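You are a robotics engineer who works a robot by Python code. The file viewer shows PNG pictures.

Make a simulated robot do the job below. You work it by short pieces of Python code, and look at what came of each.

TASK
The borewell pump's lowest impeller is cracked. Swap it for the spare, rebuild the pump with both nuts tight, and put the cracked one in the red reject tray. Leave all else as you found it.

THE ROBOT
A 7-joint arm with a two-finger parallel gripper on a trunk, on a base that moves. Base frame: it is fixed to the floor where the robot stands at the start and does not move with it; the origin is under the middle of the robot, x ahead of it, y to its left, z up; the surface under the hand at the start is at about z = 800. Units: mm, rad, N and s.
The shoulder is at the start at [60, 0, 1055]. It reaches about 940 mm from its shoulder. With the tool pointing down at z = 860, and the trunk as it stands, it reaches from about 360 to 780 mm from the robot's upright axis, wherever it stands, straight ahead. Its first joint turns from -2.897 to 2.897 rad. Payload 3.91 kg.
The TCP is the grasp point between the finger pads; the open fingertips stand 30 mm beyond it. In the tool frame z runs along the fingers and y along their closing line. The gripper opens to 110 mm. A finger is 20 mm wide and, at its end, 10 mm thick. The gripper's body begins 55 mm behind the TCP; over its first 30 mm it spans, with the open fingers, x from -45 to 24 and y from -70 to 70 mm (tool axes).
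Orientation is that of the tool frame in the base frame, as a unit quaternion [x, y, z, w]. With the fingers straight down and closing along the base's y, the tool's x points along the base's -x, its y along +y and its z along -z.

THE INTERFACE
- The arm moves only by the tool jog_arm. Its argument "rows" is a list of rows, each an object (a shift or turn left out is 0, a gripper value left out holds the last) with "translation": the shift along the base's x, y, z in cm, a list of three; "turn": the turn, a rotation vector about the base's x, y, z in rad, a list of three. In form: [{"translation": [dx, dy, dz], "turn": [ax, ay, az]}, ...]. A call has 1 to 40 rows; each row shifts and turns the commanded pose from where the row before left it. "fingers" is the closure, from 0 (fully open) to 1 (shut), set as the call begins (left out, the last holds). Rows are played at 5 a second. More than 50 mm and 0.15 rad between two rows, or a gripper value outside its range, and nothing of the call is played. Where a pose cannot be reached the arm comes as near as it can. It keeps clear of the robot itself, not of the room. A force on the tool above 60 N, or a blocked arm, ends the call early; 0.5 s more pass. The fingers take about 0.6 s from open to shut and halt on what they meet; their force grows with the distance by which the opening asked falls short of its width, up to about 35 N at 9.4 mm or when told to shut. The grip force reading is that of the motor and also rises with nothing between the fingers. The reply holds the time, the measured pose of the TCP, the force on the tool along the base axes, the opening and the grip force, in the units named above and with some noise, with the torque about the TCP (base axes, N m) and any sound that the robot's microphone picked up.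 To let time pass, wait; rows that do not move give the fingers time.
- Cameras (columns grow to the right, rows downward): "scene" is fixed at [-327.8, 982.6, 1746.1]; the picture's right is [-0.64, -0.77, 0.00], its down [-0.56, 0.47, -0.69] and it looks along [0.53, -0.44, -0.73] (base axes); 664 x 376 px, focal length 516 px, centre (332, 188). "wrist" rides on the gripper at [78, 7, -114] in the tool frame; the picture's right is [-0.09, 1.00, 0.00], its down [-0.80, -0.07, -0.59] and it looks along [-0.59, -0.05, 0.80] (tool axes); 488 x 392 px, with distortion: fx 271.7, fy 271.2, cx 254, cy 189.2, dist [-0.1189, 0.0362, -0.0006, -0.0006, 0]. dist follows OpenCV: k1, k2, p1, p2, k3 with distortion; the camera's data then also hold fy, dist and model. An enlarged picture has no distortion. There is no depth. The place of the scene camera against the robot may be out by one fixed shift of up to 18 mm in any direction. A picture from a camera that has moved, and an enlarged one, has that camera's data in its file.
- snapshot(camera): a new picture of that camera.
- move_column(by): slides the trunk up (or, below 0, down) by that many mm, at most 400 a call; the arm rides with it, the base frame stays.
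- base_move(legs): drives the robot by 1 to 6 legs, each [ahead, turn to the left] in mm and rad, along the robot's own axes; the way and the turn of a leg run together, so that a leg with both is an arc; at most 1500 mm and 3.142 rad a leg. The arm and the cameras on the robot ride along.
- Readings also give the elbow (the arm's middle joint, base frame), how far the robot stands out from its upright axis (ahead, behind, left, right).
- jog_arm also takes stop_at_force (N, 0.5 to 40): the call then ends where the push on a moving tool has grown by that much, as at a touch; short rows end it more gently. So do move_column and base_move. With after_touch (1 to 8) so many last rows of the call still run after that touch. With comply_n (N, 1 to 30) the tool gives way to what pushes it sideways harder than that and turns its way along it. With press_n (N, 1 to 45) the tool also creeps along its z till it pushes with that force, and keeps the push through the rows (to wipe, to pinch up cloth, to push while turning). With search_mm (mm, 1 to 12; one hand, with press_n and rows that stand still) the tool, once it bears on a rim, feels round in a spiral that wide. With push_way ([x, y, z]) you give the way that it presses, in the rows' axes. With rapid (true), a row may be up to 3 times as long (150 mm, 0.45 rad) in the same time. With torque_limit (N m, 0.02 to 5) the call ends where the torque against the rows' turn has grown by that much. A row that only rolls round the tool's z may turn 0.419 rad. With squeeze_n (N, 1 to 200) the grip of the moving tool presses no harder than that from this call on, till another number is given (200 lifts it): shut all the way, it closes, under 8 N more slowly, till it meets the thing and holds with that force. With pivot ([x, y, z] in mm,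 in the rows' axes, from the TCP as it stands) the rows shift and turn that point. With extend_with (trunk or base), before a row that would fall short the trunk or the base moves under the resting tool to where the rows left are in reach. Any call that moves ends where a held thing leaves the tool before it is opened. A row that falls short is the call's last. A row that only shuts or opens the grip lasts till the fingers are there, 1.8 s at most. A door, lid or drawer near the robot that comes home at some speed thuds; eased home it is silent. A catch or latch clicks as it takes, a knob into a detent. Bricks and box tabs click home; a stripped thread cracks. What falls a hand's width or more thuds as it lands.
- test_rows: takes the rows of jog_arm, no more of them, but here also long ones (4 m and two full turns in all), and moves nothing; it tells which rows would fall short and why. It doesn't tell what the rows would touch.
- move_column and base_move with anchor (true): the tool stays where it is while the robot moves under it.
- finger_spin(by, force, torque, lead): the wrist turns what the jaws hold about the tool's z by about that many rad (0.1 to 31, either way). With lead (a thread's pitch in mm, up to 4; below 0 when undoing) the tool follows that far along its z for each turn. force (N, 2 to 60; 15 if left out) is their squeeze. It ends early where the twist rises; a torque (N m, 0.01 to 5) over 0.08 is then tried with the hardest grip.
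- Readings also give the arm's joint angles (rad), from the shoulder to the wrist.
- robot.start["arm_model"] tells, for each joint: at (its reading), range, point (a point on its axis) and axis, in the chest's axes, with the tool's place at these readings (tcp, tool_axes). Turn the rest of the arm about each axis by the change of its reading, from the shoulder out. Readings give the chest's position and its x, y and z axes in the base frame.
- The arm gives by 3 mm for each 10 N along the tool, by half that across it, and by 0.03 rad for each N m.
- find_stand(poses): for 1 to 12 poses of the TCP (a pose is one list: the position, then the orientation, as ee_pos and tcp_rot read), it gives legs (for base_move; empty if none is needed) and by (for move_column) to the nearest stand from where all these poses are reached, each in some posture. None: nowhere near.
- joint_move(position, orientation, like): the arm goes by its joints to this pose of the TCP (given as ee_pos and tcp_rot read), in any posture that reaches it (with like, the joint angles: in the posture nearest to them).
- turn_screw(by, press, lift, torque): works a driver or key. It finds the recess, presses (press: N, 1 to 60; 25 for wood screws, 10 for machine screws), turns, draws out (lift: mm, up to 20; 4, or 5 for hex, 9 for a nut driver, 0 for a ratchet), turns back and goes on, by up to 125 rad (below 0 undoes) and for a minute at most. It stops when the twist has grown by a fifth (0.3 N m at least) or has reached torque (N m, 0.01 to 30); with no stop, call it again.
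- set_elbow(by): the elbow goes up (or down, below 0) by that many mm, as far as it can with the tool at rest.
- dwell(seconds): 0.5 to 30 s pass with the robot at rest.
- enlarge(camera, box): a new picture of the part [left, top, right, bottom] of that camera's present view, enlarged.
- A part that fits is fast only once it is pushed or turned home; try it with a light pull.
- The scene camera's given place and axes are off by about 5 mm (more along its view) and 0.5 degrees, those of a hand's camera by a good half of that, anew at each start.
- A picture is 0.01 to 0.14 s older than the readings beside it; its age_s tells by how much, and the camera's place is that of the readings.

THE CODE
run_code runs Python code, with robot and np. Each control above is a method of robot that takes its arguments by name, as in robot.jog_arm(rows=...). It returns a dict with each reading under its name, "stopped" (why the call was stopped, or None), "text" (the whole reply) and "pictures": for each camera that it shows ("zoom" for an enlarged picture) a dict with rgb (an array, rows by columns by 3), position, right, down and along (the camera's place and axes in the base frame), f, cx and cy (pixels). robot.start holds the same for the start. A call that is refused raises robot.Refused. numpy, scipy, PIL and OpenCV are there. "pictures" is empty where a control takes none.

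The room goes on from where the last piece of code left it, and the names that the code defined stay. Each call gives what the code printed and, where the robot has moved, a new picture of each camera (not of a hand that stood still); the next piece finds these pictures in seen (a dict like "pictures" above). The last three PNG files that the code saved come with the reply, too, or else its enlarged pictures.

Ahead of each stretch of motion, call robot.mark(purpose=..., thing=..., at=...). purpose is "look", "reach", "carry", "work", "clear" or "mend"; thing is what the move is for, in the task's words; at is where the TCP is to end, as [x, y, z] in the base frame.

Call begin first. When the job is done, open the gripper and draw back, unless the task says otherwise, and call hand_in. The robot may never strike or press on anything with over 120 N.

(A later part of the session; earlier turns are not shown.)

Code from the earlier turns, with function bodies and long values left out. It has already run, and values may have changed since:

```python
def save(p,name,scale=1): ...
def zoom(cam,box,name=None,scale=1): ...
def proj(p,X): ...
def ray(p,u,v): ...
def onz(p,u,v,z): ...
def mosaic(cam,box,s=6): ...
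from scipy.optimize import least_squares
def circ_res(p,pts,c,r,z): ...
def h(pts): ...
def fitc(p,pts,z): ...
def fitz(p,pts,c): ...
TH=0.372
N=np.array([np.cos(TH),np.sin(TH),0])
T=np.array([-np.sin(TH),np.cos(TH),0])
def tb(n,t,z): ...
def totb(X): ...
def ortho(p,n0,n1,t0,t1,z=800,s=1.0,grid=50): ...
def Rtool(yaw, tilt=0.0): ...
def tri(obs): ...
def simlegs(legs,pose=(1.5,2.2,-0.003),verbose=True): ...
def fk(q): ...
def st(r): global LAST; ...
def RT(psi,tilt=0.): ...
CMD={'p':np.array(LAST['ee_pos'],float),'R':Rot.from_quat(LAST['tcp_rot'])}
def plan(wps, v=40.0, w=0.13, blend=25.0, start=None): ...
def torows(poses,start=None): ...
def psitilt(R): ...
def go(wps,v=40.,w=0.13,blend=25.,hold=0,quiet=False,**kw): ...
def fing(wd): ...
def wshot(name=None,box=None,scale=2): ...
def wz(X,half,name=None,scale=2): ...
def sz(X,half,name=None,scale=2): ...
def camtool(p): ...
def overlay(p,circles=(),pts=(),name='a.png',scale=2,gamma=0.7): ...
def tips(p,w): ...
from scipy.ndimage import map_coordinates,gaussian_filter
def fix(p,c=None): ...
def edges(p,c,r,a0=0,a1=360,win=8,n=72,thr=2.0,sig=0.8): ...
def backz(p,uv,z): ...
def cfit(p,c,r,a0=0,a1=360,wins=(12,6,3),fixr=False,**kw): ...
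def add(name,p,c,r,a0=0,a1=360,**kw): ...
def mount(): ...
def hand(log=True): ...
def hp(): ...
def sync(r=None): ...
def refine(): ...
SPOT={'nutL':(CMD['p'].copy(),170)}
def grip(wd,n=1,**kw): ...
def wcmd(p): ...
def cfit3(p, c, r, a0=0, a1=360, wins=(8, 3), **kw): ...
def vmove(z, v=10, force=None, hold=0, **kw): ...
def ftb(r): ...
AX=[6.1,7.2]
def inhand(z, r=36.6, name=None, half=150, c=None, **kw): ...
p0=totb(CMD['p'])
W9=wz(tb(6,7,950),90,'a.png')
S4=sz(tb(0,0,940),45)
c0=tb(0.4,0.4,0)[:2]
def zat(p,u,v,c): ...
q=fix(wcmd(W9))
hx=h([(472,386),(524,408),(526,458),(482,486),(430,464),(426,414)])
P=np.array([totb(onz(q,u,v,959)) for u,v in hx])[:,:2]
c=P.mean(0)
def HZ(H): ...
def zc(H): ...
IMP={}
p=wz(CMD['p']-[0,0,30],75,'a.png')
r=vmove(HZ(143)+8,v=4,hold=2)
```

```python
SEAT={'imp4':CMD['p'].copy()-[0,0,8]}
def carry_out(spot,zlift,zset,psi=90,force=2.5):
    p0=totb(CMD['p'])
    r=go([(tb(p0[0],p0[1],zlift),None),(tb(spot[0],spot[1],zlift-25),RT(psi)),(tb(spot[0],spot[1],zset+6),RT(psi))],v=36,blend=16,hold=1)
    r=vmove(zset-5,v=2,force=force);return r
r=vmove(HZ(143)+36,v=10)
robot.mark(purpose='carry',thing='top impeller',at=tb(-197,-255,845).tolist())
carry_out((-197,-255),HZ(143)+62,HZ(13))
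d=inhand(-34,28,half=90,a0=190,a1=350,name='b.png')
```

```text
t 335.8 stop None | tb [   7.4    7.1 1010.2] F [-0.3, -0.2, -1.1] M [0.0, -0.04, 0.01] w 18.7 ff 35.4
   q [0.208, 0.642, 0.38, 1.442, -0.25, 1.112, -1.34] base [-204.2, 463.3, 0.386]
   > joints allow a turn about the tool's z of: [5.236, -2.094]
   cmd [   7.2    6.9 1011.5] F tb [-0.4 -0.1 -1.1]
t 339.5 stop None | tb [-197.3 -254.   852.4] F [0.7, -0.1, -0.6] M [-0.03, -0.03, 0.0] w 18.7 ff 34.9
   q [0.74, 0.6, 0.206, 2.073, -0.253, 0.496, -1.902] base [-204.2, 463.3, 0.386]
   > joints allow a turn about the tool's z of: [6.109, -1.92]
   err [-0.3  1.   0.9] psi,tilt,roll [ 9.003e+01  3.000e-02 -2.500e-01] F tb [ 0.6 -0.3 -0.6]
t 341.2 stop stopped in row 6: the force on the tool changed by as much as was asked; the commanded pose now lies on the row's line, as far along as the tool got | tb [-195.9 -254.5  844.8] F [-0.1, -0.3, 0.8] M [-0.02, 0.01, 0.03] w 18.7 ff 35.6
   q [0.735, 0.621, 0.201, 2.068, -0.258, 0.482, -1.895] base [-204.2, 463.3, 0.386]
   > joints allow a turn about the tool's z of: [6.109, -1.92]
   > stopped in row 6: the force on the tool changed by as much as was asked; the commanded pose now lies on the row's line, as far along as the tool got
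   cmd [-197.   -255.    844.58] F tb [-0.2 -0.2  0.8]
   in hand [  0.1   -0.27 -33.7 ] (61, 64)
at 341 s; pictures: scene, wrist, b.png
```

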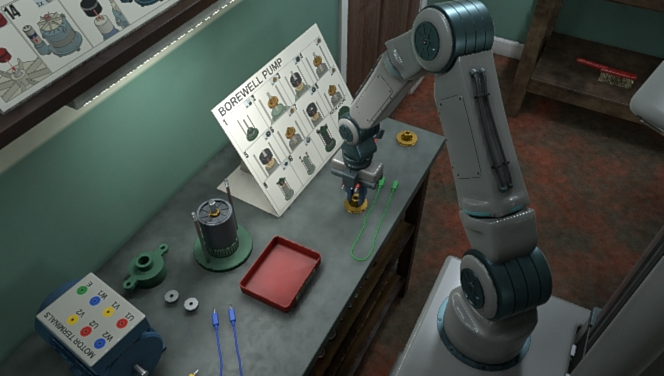

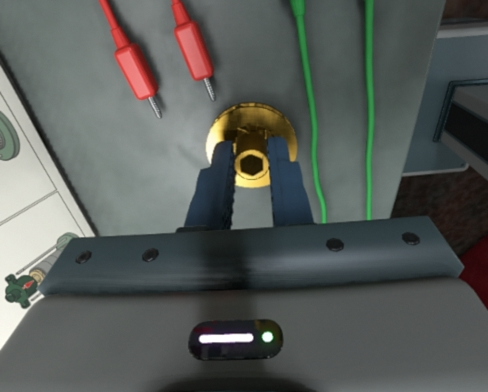

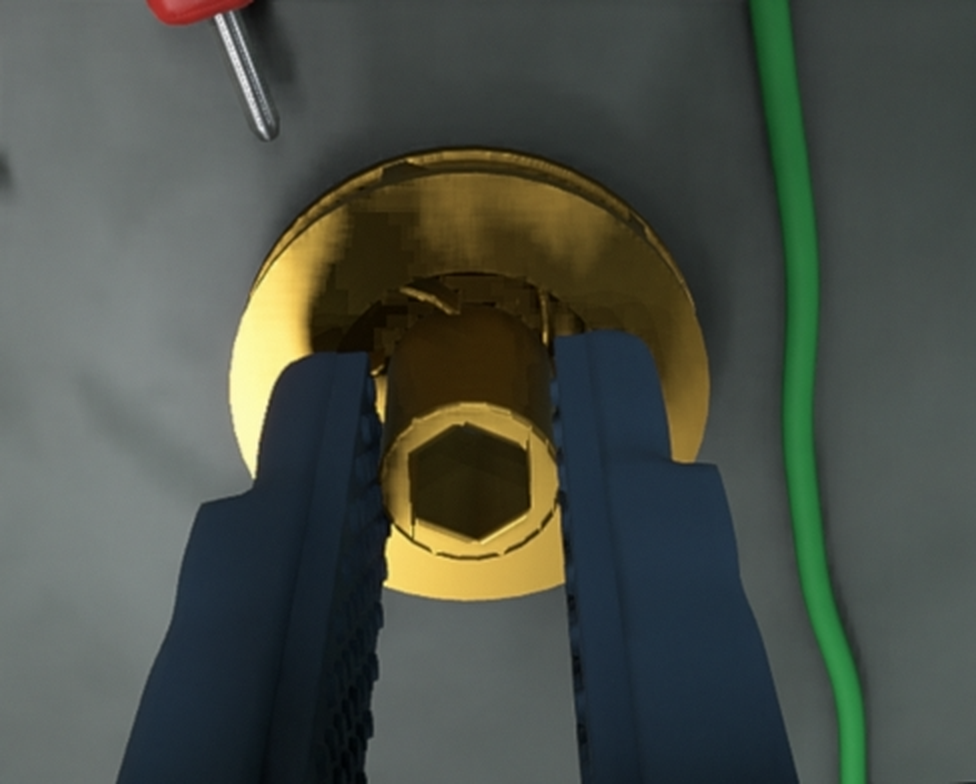

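```python
SPOT['imp4']=(CMD['p'].copy(),90)
robot.mark(purpose='clear',thing='top impeller',at=tb(-197,-255,890).tolist())
grip(34)
def back_to_pump(wd,z=1000,up=60):
    p0=totb(CMD['p'])
    r=go([(tb(p0[0],p0[1],p0[2]+up),RT(90)),(tb(-60,-30,1035),RT(90)),(tb(6.8,7,1030),RT(90)),(tb(6.8,7,z),RT(90))],v=40,blend=25,hold=2,fingers=fing(wd))
    return r
robot.mark(purpose='reach',thing='top bowl',at=tb(6.8,7,HZ(108)).tolist())
back_to_pump(88)
W10=wz(tb(6,7,940),90,'a.png')
q=fix(wcmd(W10))
print(totb(cfit3(q,tb(6.5,7,zc(130)),36.5)[0]).round(2))
sz(tb(0,0,935),45,'b.png');
```

```text
t 341.8 stop None | tb [-195.9 -254.6  844.7] F [-1.0, 0.7, 0.4] M [-0.02, 0.02, 0.0] w 33.8 ff 0.1
   q [0.735, 0.621, 0.201, 2.068, -0.258, 0.482, -1.895] base [-204.2, 463.3, 0.386]
   > mean force: [-0.01, -0.03, 0.3]
   > joints allow a turn about the tool's z of: [6.109, -1.92]
t 345.2 stop None | tb [   7.5    7.9 1001. ] F [0.2, 0.3, 0.6] M [0.0, -0.03, -0.01] w 88.1 ff 0.0
   q [0.185, 0.649, 0.349, 1.452, -0.236, 1.086, -1.346] base [-204.2, 463.3, 0.386]
   > mean force: [-0.17, 0.47, -0.11]
   > joints allow a turn about the tool's z of: [5.236, -2.094]
   err [0.7 0.9 1. ] psi,tilt,roll [ 9.003e+01  3.000e-02 -2.500e-01] F tb [0.3 0.2 0.6]
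[  5.24   5.18 930.42]
at 345 s; pictures: scene, wrist, a.png, b.png
```

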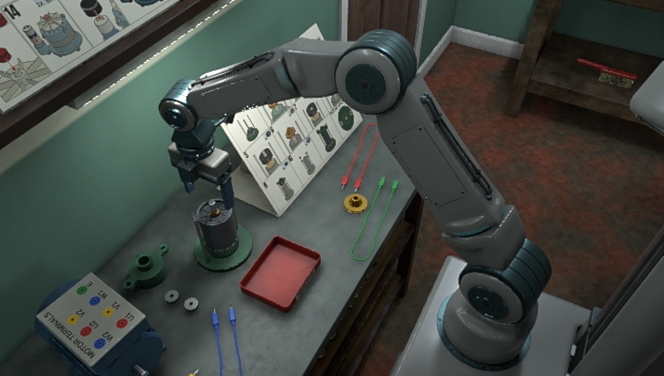

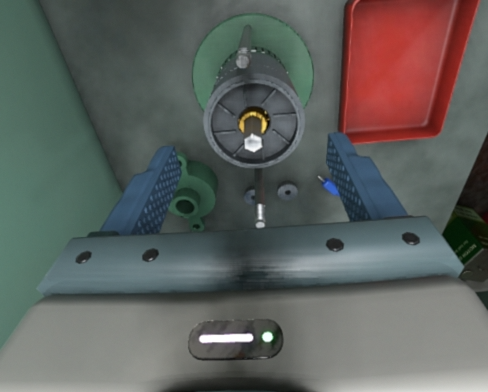

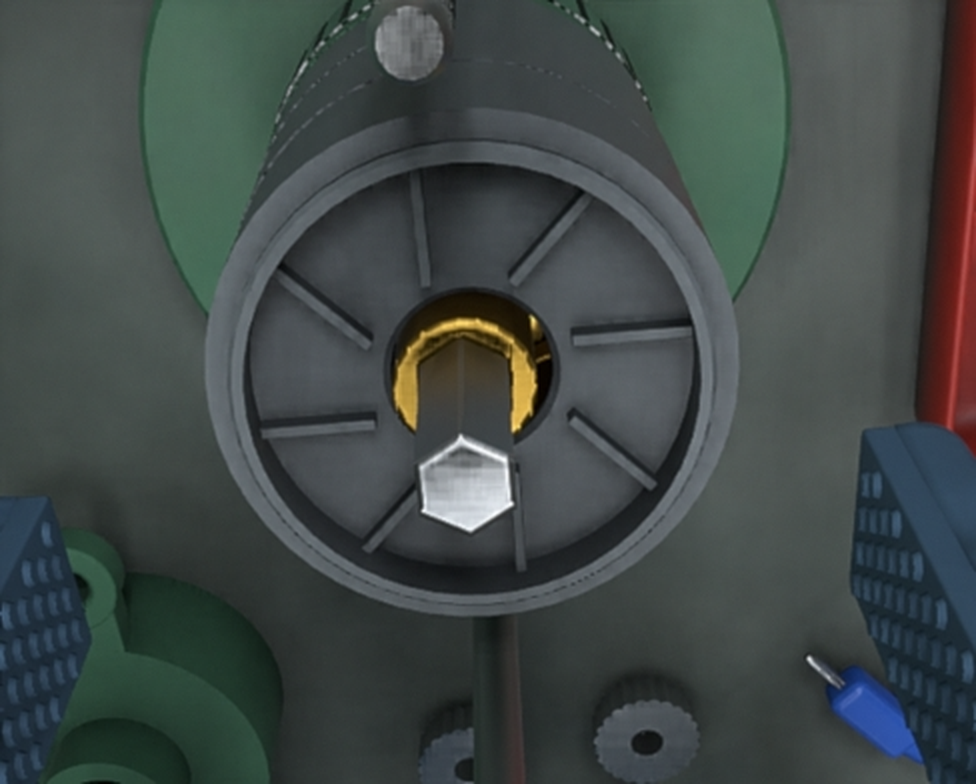

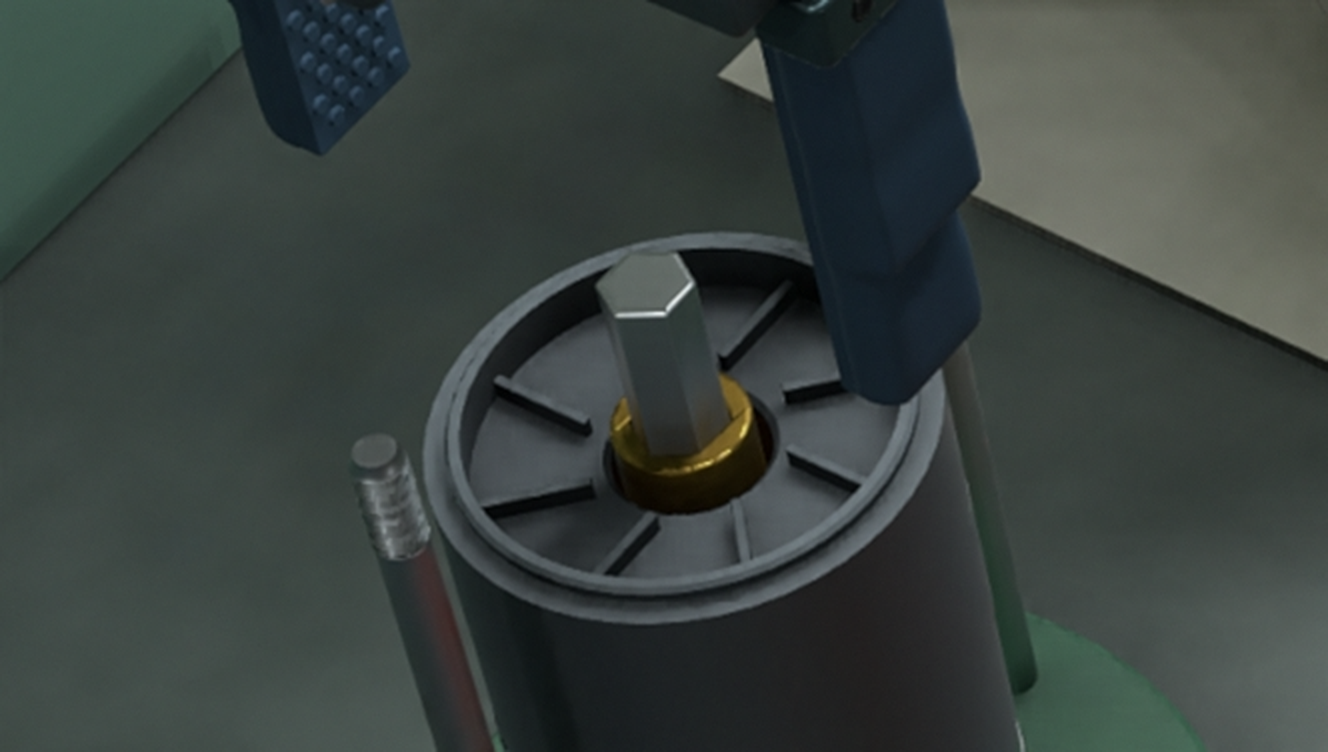

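```python
def hexfit(p,c,af,ang,wins=(8,4,3),use=range(6),fixaf=False,pol=0,name=None):
    # ang: direction of a flat's normal, degrees from the bench's N
    img=gaussian_filter(p['rgb'].astype(float),(0.7,0.7,0));H,W=img.shape[:2];x=np.array([c[0],c[1],np.radians(ang)+TH,af/2]);z=c[2]
    for win in wins:
        pts=[];ks=[]
        for k in use:
            a=x[2]+k*np.pi/3;e=np.array([np.cos(a),np.sin(a),0]);tn=np.array([-e[1],e[0],0])
            for f in np.linspace(-.38,.38,9):
                X=np.array([x[0],x[1],z])+x[3]*(e+f*tn);u=proj(p,X);tt=proj(p,X+.1*tn)-u;tt/=np.linalg.norm(tt);nn=np.array([tt[1],-tt[0]])
                if nn@(proj(p,X+.1*e)-u)<0: nn=-nn
                s=np.arange(-win,win+.01,.25);P=u+s[:,None]*nn
                pr=np.stack([sum(map_coordinates(img[...,j],[P[:,1]+o*tt[1],P[:,0]+o*tt[0]],order=1) for o in(-1,0,1))/3 for j in range(3)],1)
                dd=pr[4:]-pr[:-4];g=np.linalg.norm(dd,axis=1) if pol==0 else pol*dd.mean(1)
                i=g.argmax()
                if g[i]<2 or i<1 or i>len(g)-2: continue
                lo=max(i-3,0);w=np.maximum(g[lo:i+4]-g[i]*.5,0);pts.append(u+(s[2:-2][lo:i+4]*w).sum()/w.sum()*nn);ks.append(k)
        pts=np.array(pts);ks=np.array(ks);P=backz(p,pts,z)
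        f=lambda y:(P[:,0]-y[0])*np.cos(y[2]+ks*np.pi/3)+(P[:,1]-y[1])*np.sin(y[2]+ks*np.pi/3)-(af/2 if fixaf else y[3])
        s=least_squares(f,x,loss='cauchy',f_scale=0.1);x=s.x
    C=np.array([x[0],x[1],z])
    if name:
        overlay(p,[],[C+x[3]/np.cos(np.pi/6)*np.array([np.cos(x[2]+np.pi/6+k*np.pi/3),np.sin(x[2]+np.pi/6+k*np.pi/3),0]) for k in range(6)]+[C],name)
    return C,2*x[3],np.degrees(x[2]-TH),(int((np.abs(s.fun)<.2).sum()),len(pts))
def shaft(guess=None,name=None,half=40):
    X0=tb(*(guess or (6.1,7.2)),zc(159.5));p=fix(wcmd(wz(X0,half)))
    C,af,a,g=hexfit(p,X0,12,-1,wins=(22,8,4),pol=-1,name=name);print('   shaft',totb(C).round(2),'af',round(af,2),'angle',round(a,1),g);return totb(C),af,a
C,af,a=shaft((5.8,5.7),'a.png')
X=totb(cfit3(q,tb(6.5,7,zc(130)),36.5)[0])
r=go([(tb(X[0],X[1],HZ(108)),RT(90))],v=18)
robot.mark(purpose='carry',thing='top bowl',at=tb(-122,-225,836).tolist())
r=grip(0,3);print(ftb(r))
d=inhand(-9,36.5,half=130)
r=vmove(HZ(108)+7,v=3,hold=2)
d=inhand(-9,36.5,half=130,name='b.png')
```

```text
shaft [  5.65   3.98 960.9 ] af 10.97 angle 0.4 (36, 45)
t 346.6 stop None | tb [  6.2   5.8 940.4] F [0.5, -0.4, -0.5] M [0.02, 0.03, -0.01] w 88.1 ff 0.1
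   q [0.18, 0.719, 0.328, 1.515, -0.264, 0.956, -1.33] base [-204.2, 463.3, 0.386]
   > joints allow a turn about the tool's z of: [5.236, -2.094]
   err [ 1.   0.7 -0.1] psi,tilt,roll [ 9.003e+01  3.000e-02 -2.500e-01] F tb [ 0.3 -0.6 -0.5]
t 347.6 stop None | tb [  5.5   5.8 940.5] F [0.7, 0.4, 0.2] M [0.0, 0.03, 0.01] w 72.0 ff 34.8
   q [0.182, 0.717, 0.328, 1.518, -0.264, 0.955, -1.33] base [-204.2, 463.3, 0.386]
   > mean force: [-0.11, 0.09, 0.19]
   > joints allow a turn about the tool's z of: [5.236, -2.094]
[-0.1  0.1  0.2]
   in hand [ 0.21  1.29 -9.13] (64, 68)
t 348.9 stop None | tb [  4.9   5.9 947. ] F [0.4, -0.4, -0.6] M [-0.04, 0.06, 0.0] w 72.0 ff 35.1
   q [0.182, 0.709, 0.332, 1.513, -0.26, 0.969, -1.332] base [-204.2, 463.3, 0.386]
   > mean force: [0.04, 0.31, -0.03]
   > joints allow a turn about the tool's z of: [5.236, -2.094]
   cmd [  5.24   5.18 947.5 ] F tb [ 0.1  0.3 -0. ]
   in hand [ 0.16  1.31 -9.12] (69, 70)
at 349 s; pictures: scene, wrist, a.png, b.png
```

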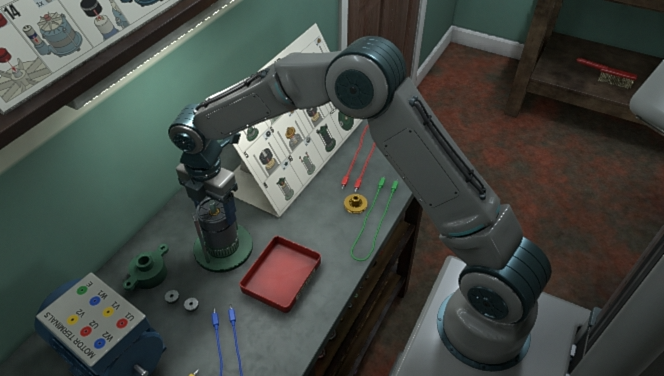

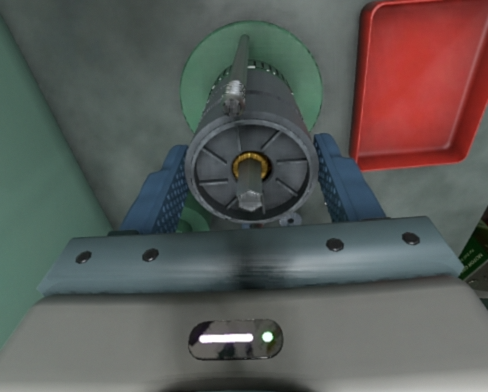

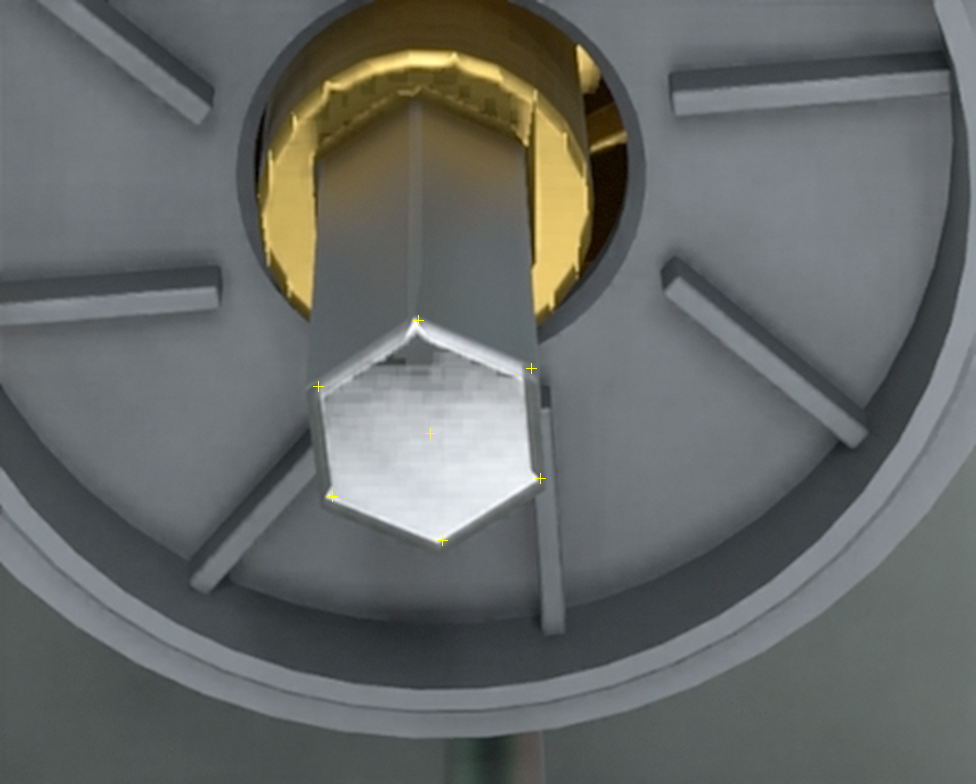

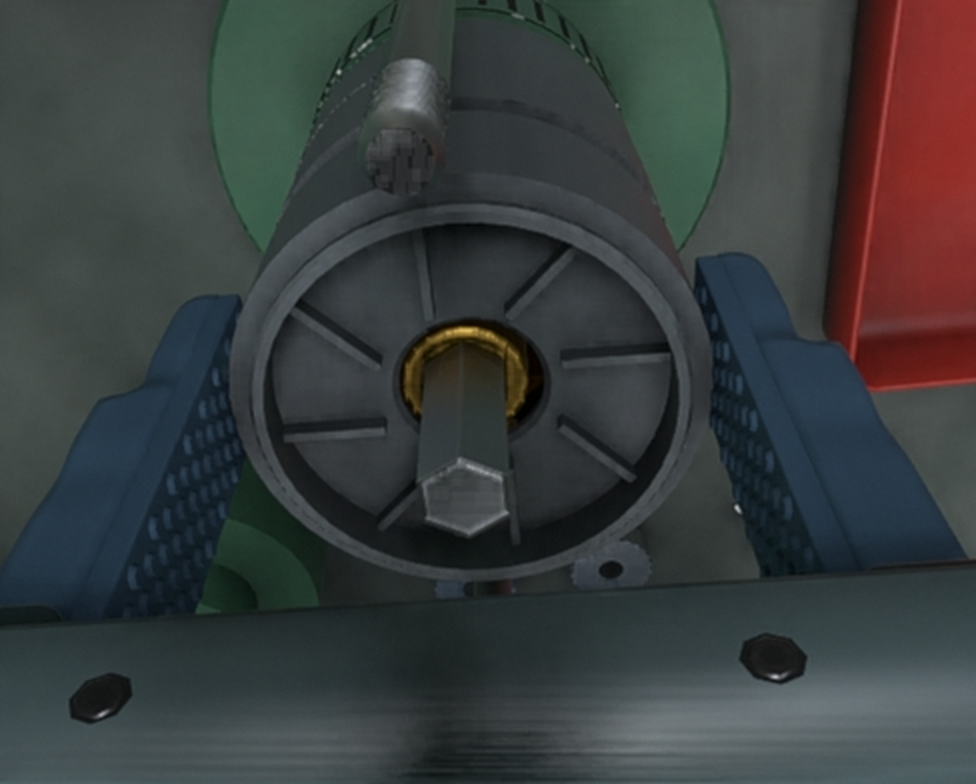

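```python
def rod(side=-1,name=None,half=40,wins=(14,6,3),guess=None):
    X0=tb(*(guess or (6.1,7.2+53*side)),zc(179));p=fix(wcmd(wz(X0,half)))
    c,r2,uv,g=cfit(p,X0,3.0,wins=wins)
    if name: overlay(p,[(c,r2)],[c],name)
    print('   rod',totb(c).round(2),round(r2,2),g);return totb(c)
rod(name='a.png',guess=(5.5,-47.5))
p=fix(wcmd(wz(tb(6,7,812),130)));print(totb(cfit3(p,tb(6,6,zc(11)),65,190,350)[0]).round(2))
carry_out((-122,-225),HZ(108)+85,HZ(4))
d=inhand(-9,36.5,half=130,name='b.png')
```

```text
rod [  5.54 -47.66 980.4 ] 3.35 (36, 36)
[  6.8    6.42 813.86]
t 352.8 stop None | tb [-122.6 -224.1  843.3] F [0.4, 0.1, -0.7] M [-0.03, 0.01, 0.01] w 72.0 ff 34.9
   q [0.613, 0.705, 0.227, 1.892, -0.274, 0.579, -1.765] base [-204.2, 463.3, 0.386]
   > joints allow a turn about the tool's z of: [5.934, -1.92]
   err [-0.6  0.9  0.8] psi,tilt,roll [90.03  0.13 -0.19] F tb [ 0.4 -0.1 -0.7]
t 354.5 stop stopped in row 6: the force on the tool changed by as much as was asked; the commanded pose now lies on the row's line, as far along as the tool got | tb [-122.2 -224.2  835.9] F [0.0, 0.6, 1.3] M [0.03, 0.04, -0.05] w 72.0 ff 35.5
   q [0.607, 0.719, 0.222, 1.888, -0.278, 0.567, -1.759] base [-204.2, 463.3, 0.386]
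   > joints allow a turn about the tool's z of: [5.934, -1.92]
   > stopped in row 6: the force on the tool changed by as much as was asked; the commanded pose now lies on the row's line, as far along as the tool got
   cmd [-122.   -225.    836.58] F tb [0.2 0.6 1.3]
   in hand [  0.49   3.15 -14.47] (35, 47)
at 354 s; pictures: scene, wrist, a.png, b.png
```

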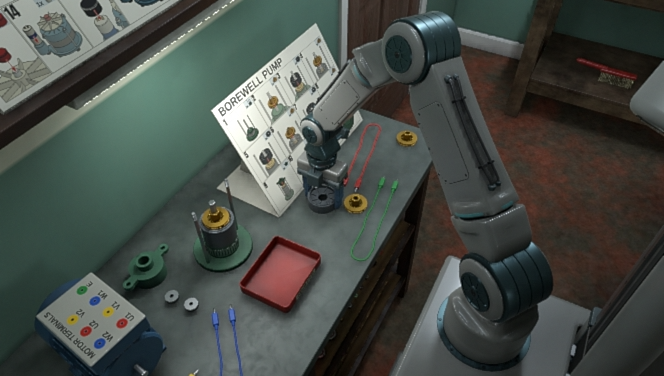

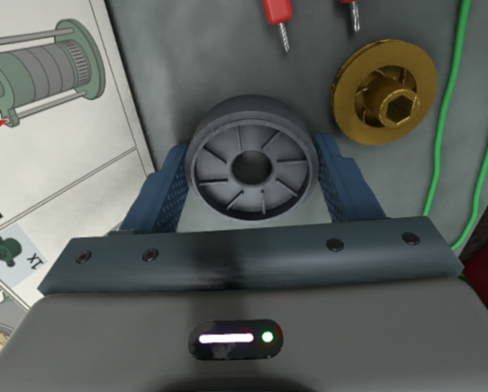

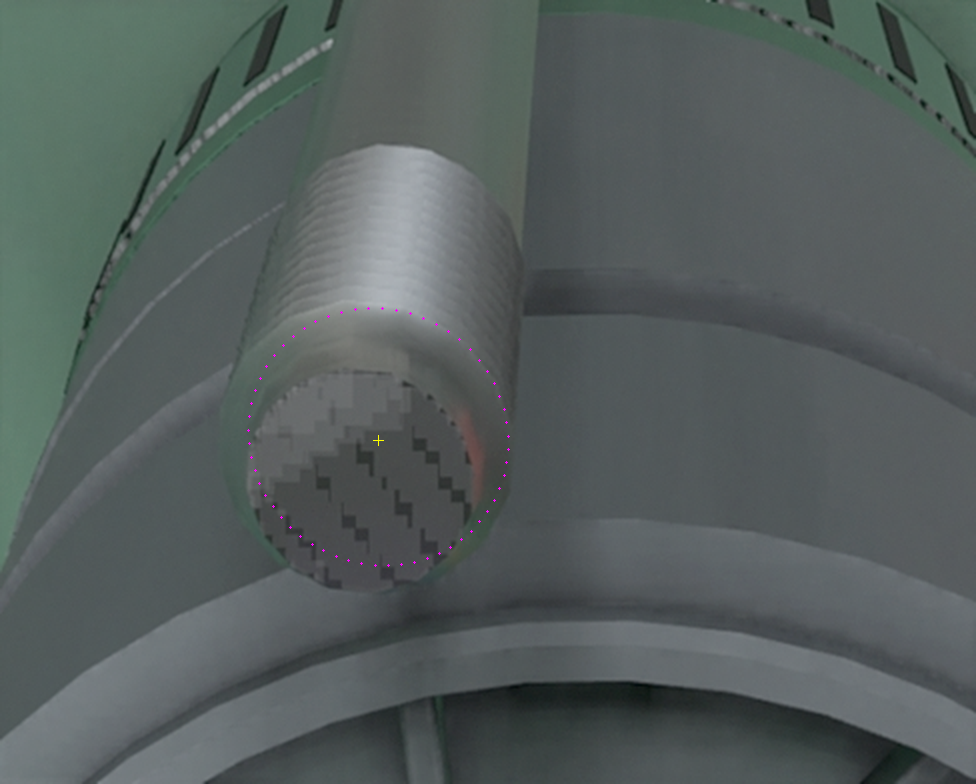

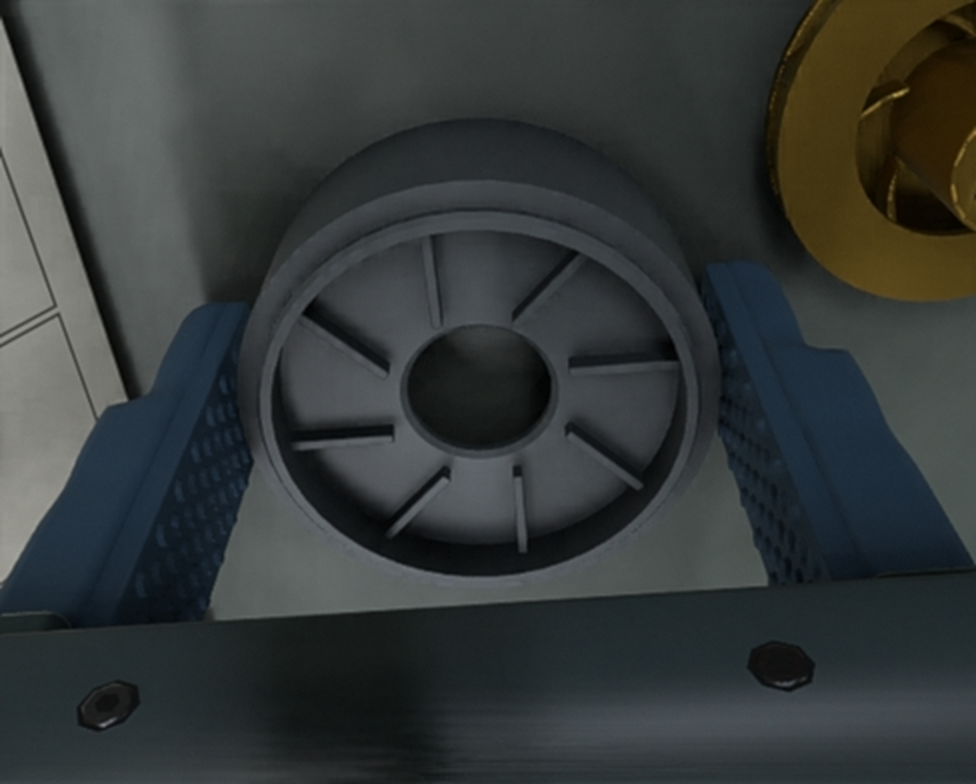

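```python
SPOT['bowl3']=(CMD['p'].copy(),90)
robot.mark(purpose='clear',thing='top bowl',at=tb(-122,-225,890).tolist())
grip(83)
robot.mark(purpose='reach',thing='third impeller',at=tb(6,6,HZ(117)).tolist())
def back_to_pump(wd=None,z=990,up=60):
    p0=totb(CMD['p']);kw={} if wd is None else {'fingers':fing(wd)}
    return go([(tb(p0[0],p0[1],p0[2]+up),RT(90)),(tb(-70,-30,1030),RT(90)),(tb(6,6,1028),RT(90)),(tb(6,6,z),RT(90))],v=40,blend=25,hold=2,**kw)
back_to_pump(None,990)
def survey(Hs,name='a.png'):
    W=wz(tb(6,7,zc(Hs+10)),100,name);q=fix(wcmd(W));out={}
    for nm,H,rr,a0,a1 in (('disc',Hs+10,28,0,360),('shoulder',Hs,36.5,0,360)):
        X,g=cfit3(q,tb(6,6,zc(H)),rr,a0,a1,wins=(12,4,3));out[nm]=totb(X);print('  ',nm,totb(X).round(2),g,'H',round(X[2]-801.4,1))
    return out
o=survey(104)
C,af,a=shaft((5.8,5.7),'b.png')
```

```text
t 355.0 stop None | tb [-122.2 -224.2  835.8] F [-0.6, 0.2, -0.7] M [0.03, -0.01, 0.0] w 83.0 ff 0.2
   q [0.607, 0.721, 0.222, 1.888, -0.278, 0.567, -1.759] base [-204.2, 463.3, 0.386]
   > mean force: [0.21, -0.25, 0.38]
   > joints allow a turn about the tool's z of: [5.934, -1.92]
t 358.3 stop None | tb [  6.4   5.6 989.2] F [0.4, -0.7, -0.2] M [0.03, 0.01, -0.01] w 83.0 ff 0.2
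   q [0.187, 0.66, 0.344, 1.47, -0.239, 1.059, -1.346] base [-204.2, 463.3, 0.386]
   > mean force: [-0.22, 0.16, -0.41]
   > joints allow a turn about the tool's z of: [5.236, -2.094]
   err [ 0.4 -0.4 -0.8] psi,tilt,roll [ 9.003e+01  3.000e-02 -2.500e-01] F tb [ 0.1 -0.8 -0.2]
   disc [  6.15   5.11 916.16] (58, 66) H 114.8
   shoulder [  5.35   5.73 906.07] (61, 64) H 104.7
   shaft [  5.65   5.81 960.9 ] af 11.14 angle 0.3 (44, 45)
at 358 s; pictures: scene, wrist, a.png, b.png
```

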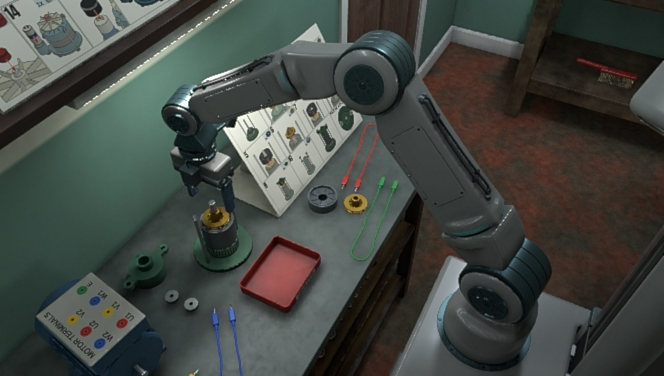

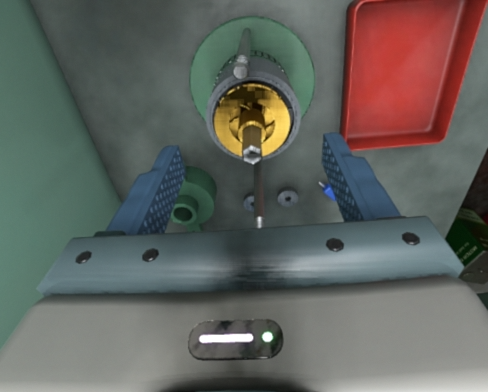

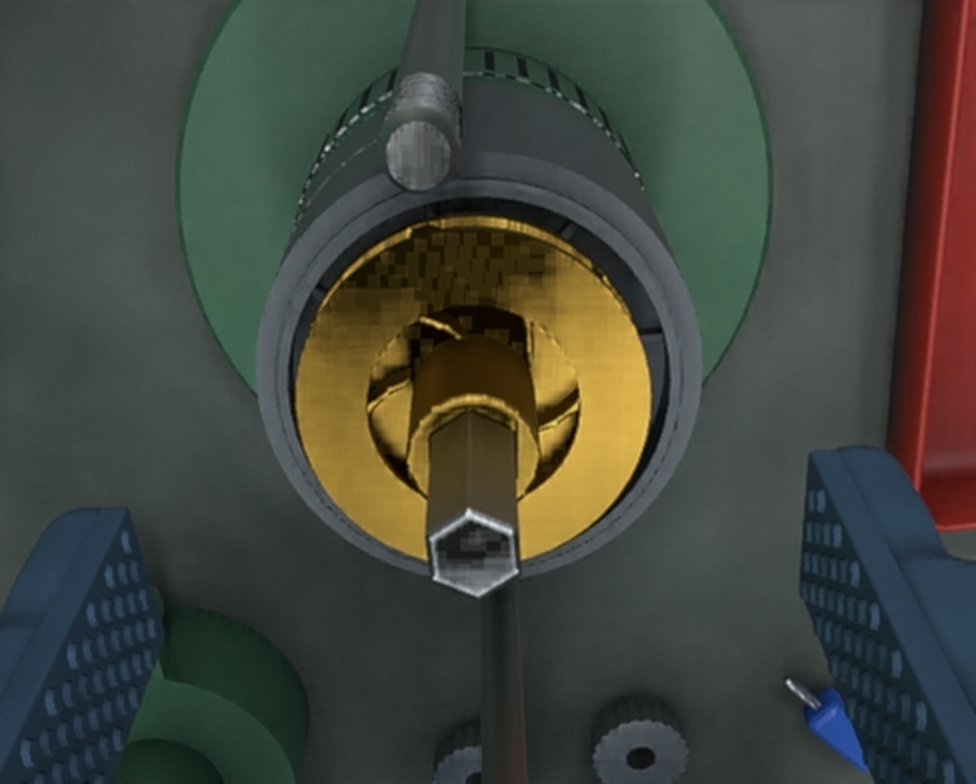

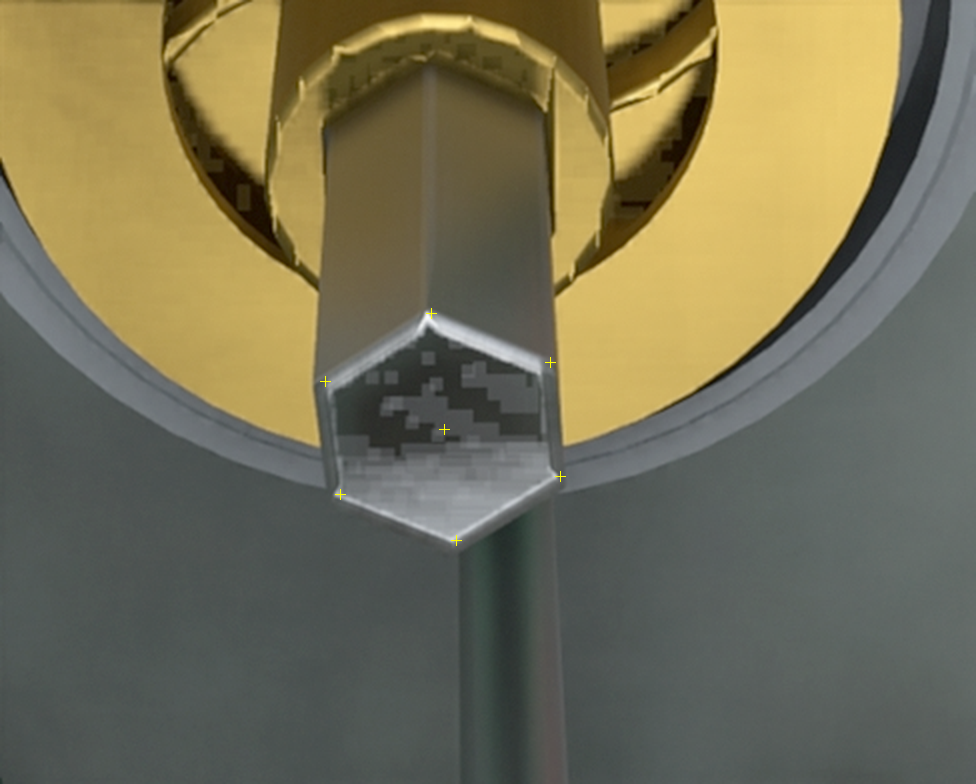

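```python
r=go([(tb(5.9,5.5,HZ(117)),RT(90))],v=12,fingers=fing(32))
robot.mark(purpose='carry',thing='third impeller',at=tb(-197,-188,845).tolist())
r=grip(0,3);print(ftb(r))
p=wz(CMD['p']-[0,0,30],75);IMP['ref3']=wcmd(p)
r=vmove(HZ(117)+52,v=9,hold=2)
def refshots():
    return dict(full=wcmd(wshot()),hub=wcmd(wshot(None,[210,130,292,196])),disc=wcmd(wshot(None,[190,95,310,192])),rod=wcmd(wz(tb(6,-47,zc(179)),40)),wide=wcmd(wshot(None,[150,10,360,179])),cmd=CMD['p'].copy())
REF={'imp3':refshots()}
save(REF['imp3']['hub'],'a.png',2);save(REF['imp3']['rod'],'b.png',2);save(REF['imp3']['wide'],'c.png',2)
```

```text
t 359.5 stop None | tb [  6.4   4.6 948.8] F [-0.2, -0.1, 0.7] M [0.0, -0.02, 0.0] w 32.2 ff 0.0
   q [0.18, 0.71, 0.33, 1.503, -0.258, 0.977, -1.335] base [-204.2, 463.3, 0.386]
   > joints allow a turn about the tool's z of: [5.236, -2.094]
   err [ 0.5 -0.9 -0.7] psi,tilt,roll [90.03  0.13 -0.19] F tb [-0.2 -0.   0.7]
t 360.5 stop None | tb [  5.9   4.7 948.9] F [-2.0, -0.2, -0.8] M [0.0, -0.01, -0.02] w 18.7 ff 34.8
   q [0.18, 0.71, 0.33, 1.503, -0.258, 0.977, -1.335] base [-204.2, 463.3, 0.386]
   > mean force: [-1.27, -0.64, 0.34]
   > joints allow a turn about the tool's z of: [5.236, -2.094]
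[-1.4 -0.1  0.3]
t 362.6 stop None | tb [   6.3    6.  1001.3] F [-0.5, -0.3, -0.7] M [-0.01, 0.03, -0.01] w 18.7 ff 34.8
   q [0.19, 0.646, 0.347, 1.457, -0.236, 1.084, -1.353] base [-204.2, 463.3, 0.386]
   > mean force: [-0.58, 0.22, -1.59]
   > joints allow a turn about the tool's z of: [5.236, -2.094]
   cmd [   5.9    5.5 1001.5] F tb [-0.5  0.4 -1.6]
at 363 s; pictures: scene, wrist, a.png, b.png, c.png
```

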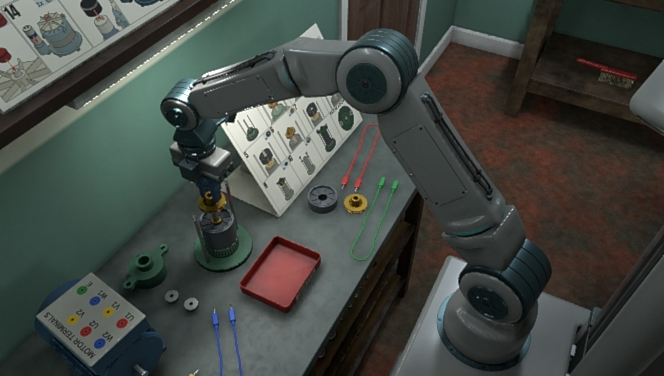

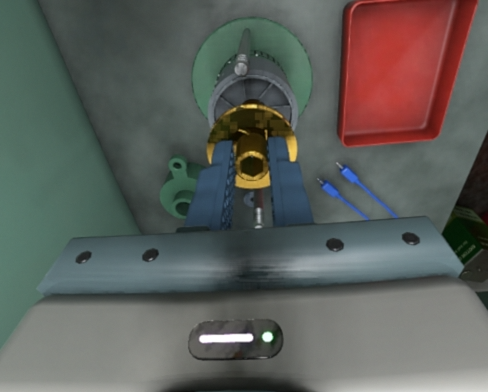

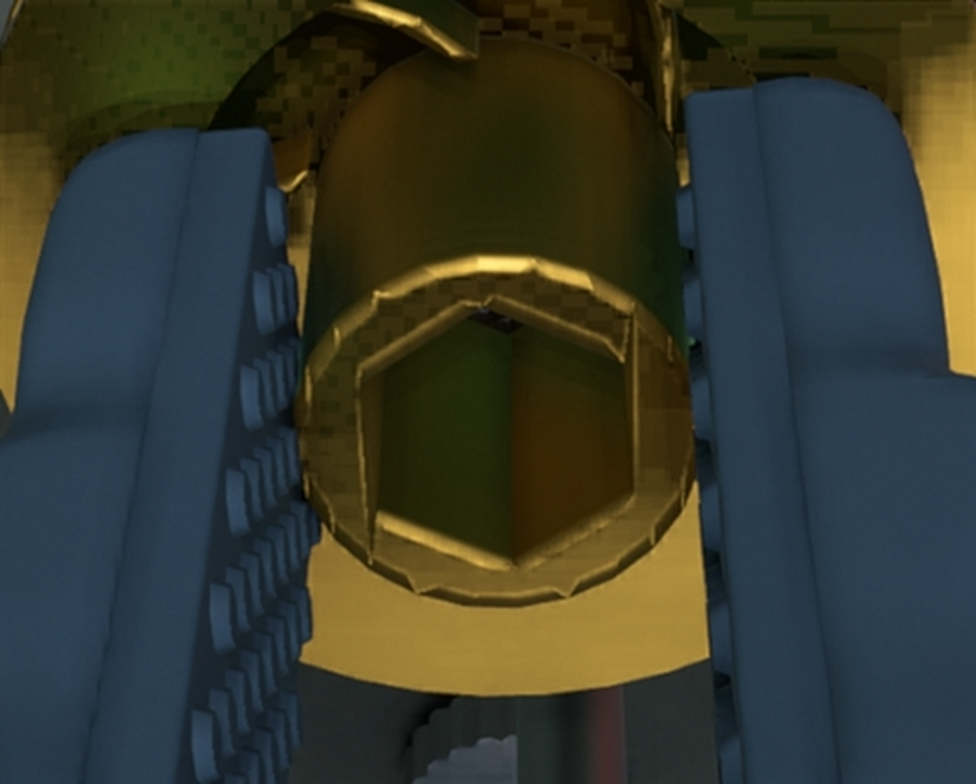

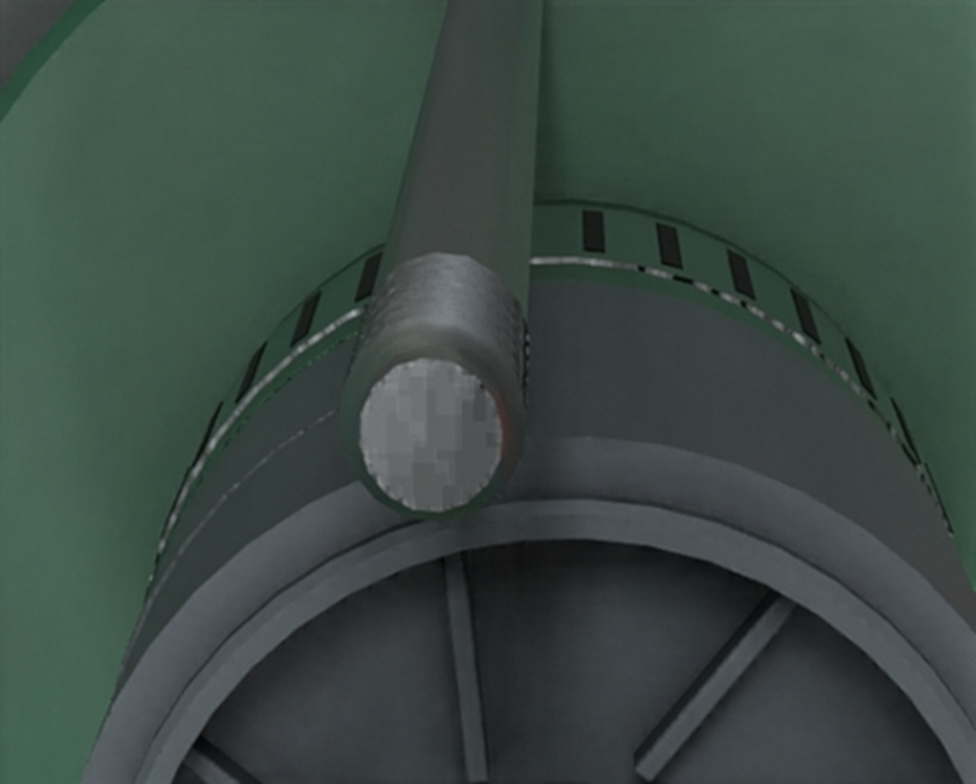

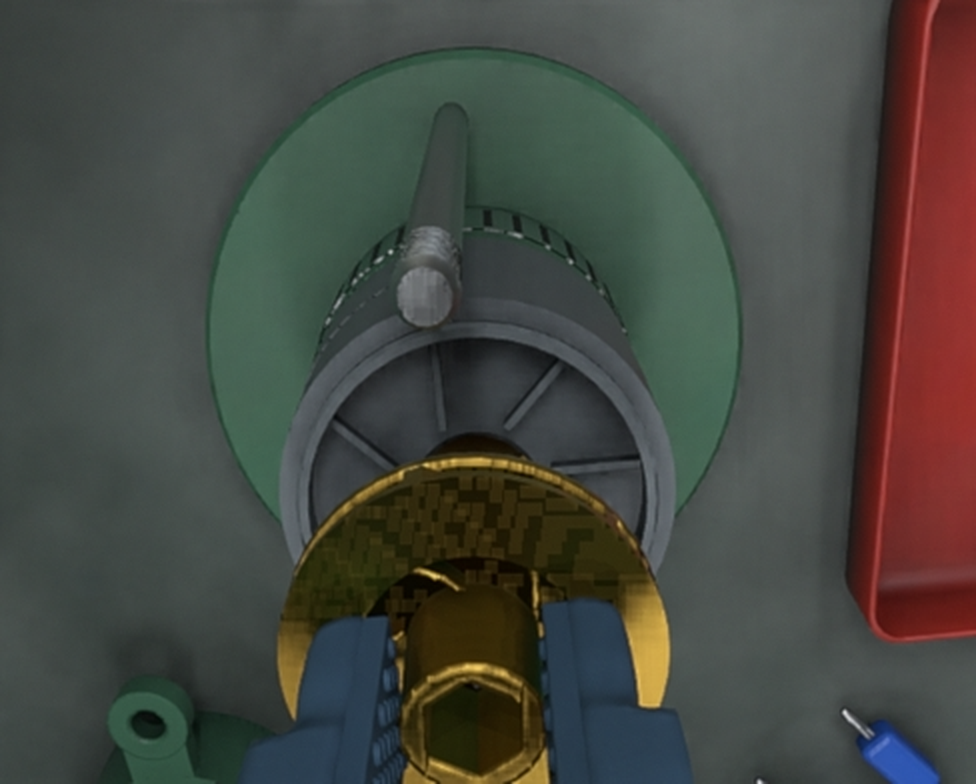

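```python
def rodfit(p,name=None,side=-1):
    # search the rod's flat top by a circle template, then refine
    q=fix(p);g=gaussian_filter(q['rgb'].astype(float),(1,1,0));a=np.linspace(0,2*np.pi,48,endpoint=False);E=np.c_[np.cos(a),np.sin(a),0*a];best=None
    for dn in np.arange(-3,3.01,.15):
        for dt in np.arange(-3,3.01,.15):
            c=tb(6+dn,6+53*side+dt,zc(179));ui=proj(q,c+2.7*E);uo=proj(q,c+3.1*E)
            d=sum(map_coordinates(g[...,k],ui.T[::-1],order=1)-map_coordinates(g[...,k],uo.T[::-1],order=1) for k in range(3))/3
            s=np.minimum(np.abs(d),15).mean()+0.5*abs(np.clip(d,-15,15).mean())
            if best is None or s>best[0]: best=(s,c)
    c,r2,uv,gg=cfit(q,best[1],2.9,wins=(3,2))
    if name: overlay(q,[(c,r2)],[c],name)
    return totb(c),r2,gg
R3=REF['imp3'];print(rodfit(R3['rod'],'a.png'),totb(R3['cmd']))
def discfit(R,name=None):
    q=fix(R['disc']);X0=R['cmd']+[0,0,-34]
    # the disc's upper face: two flanks and the far arc
    uv=np.vstack([edges(q,X0,28,a0,a1,win=7,n=20) for a0,a1 in((72,108),(-35,5),(175,215))])
    P=backz(q,uv,X0[2])[:,:2];s=least_squares(lambda x:np.hypot(*(P-x[:2]).T)-x[2],[*X0[:2],28],loss='cauchy',f_scale=.15)
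    c=np.r_[s.x[:2],X0[2]];X=q['position']+(c-q['position'])*28/s.x[2]
    if name: overlay(q,[(X,28)],[X],name)
    d=X-R['cmd'];return np.array([d@N,d@T,d[2]]),(int((abs(s.fun)<.25).sum()),len(uv))
print(discfit(R3,'b.png'))
carry_out((-197,-188),HZ(117)+84,HZ(13))
```

```text
(array([  6.33935048, -46.07127052, 980.4       ]), np.float64(2.97528362703067), (71, 71)) [   5.9    5.5 1001.5]
(array([  0.14800269,   1.05345587, -34.73611439]), (54, 60))
t 366.0 stop None | tb [-198.  -188.1  849.7] F [-0.4, -0.3, -1.0] M [0.0, 0.02, -0.02] w 18.7 ff 35.1
   q [0.597, 0.557, 0.194, 2.178, -0.255, 0.431, -1.754] base [-204.2, 463.3, 0.386]
   > joints allow a turn about the tool's z of: [6.109, -2.094]
   err [-1.  -0.1 -1.8] psi,tilt,roll [90.03  0.13 -0.19] F tb [-0.5 -0.1 -1. ]
t 367.6 stop stopped in row 6: the force on the tool changed by as much as was asked; the commanded pose now lies on the row's line, as far along as the tool got | tb [-198.4 -188.4  844.6] F [0.1, 0.9, 0.6] M [0.01, 0.01, -0.03] w 18.7 ff 34.5
   q [0.588, 0.572, 0.188, 2.176, -0.26, 0.419, -1.747] base [-204.2, 463.3, 0.386]
   > joints allow a turn about the tool's z of: [6.109, -2.094]
   > stopped in row 6: the force on the tool changed by as much as was asked; the commanded pose now lies on the row's line, as far along as the tool got
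   cmd [-197.   -188.    844.81] F tb [0.4 0.8 0.6]
at 368 s; pictures: scene, wrist, a.png, b.png
```

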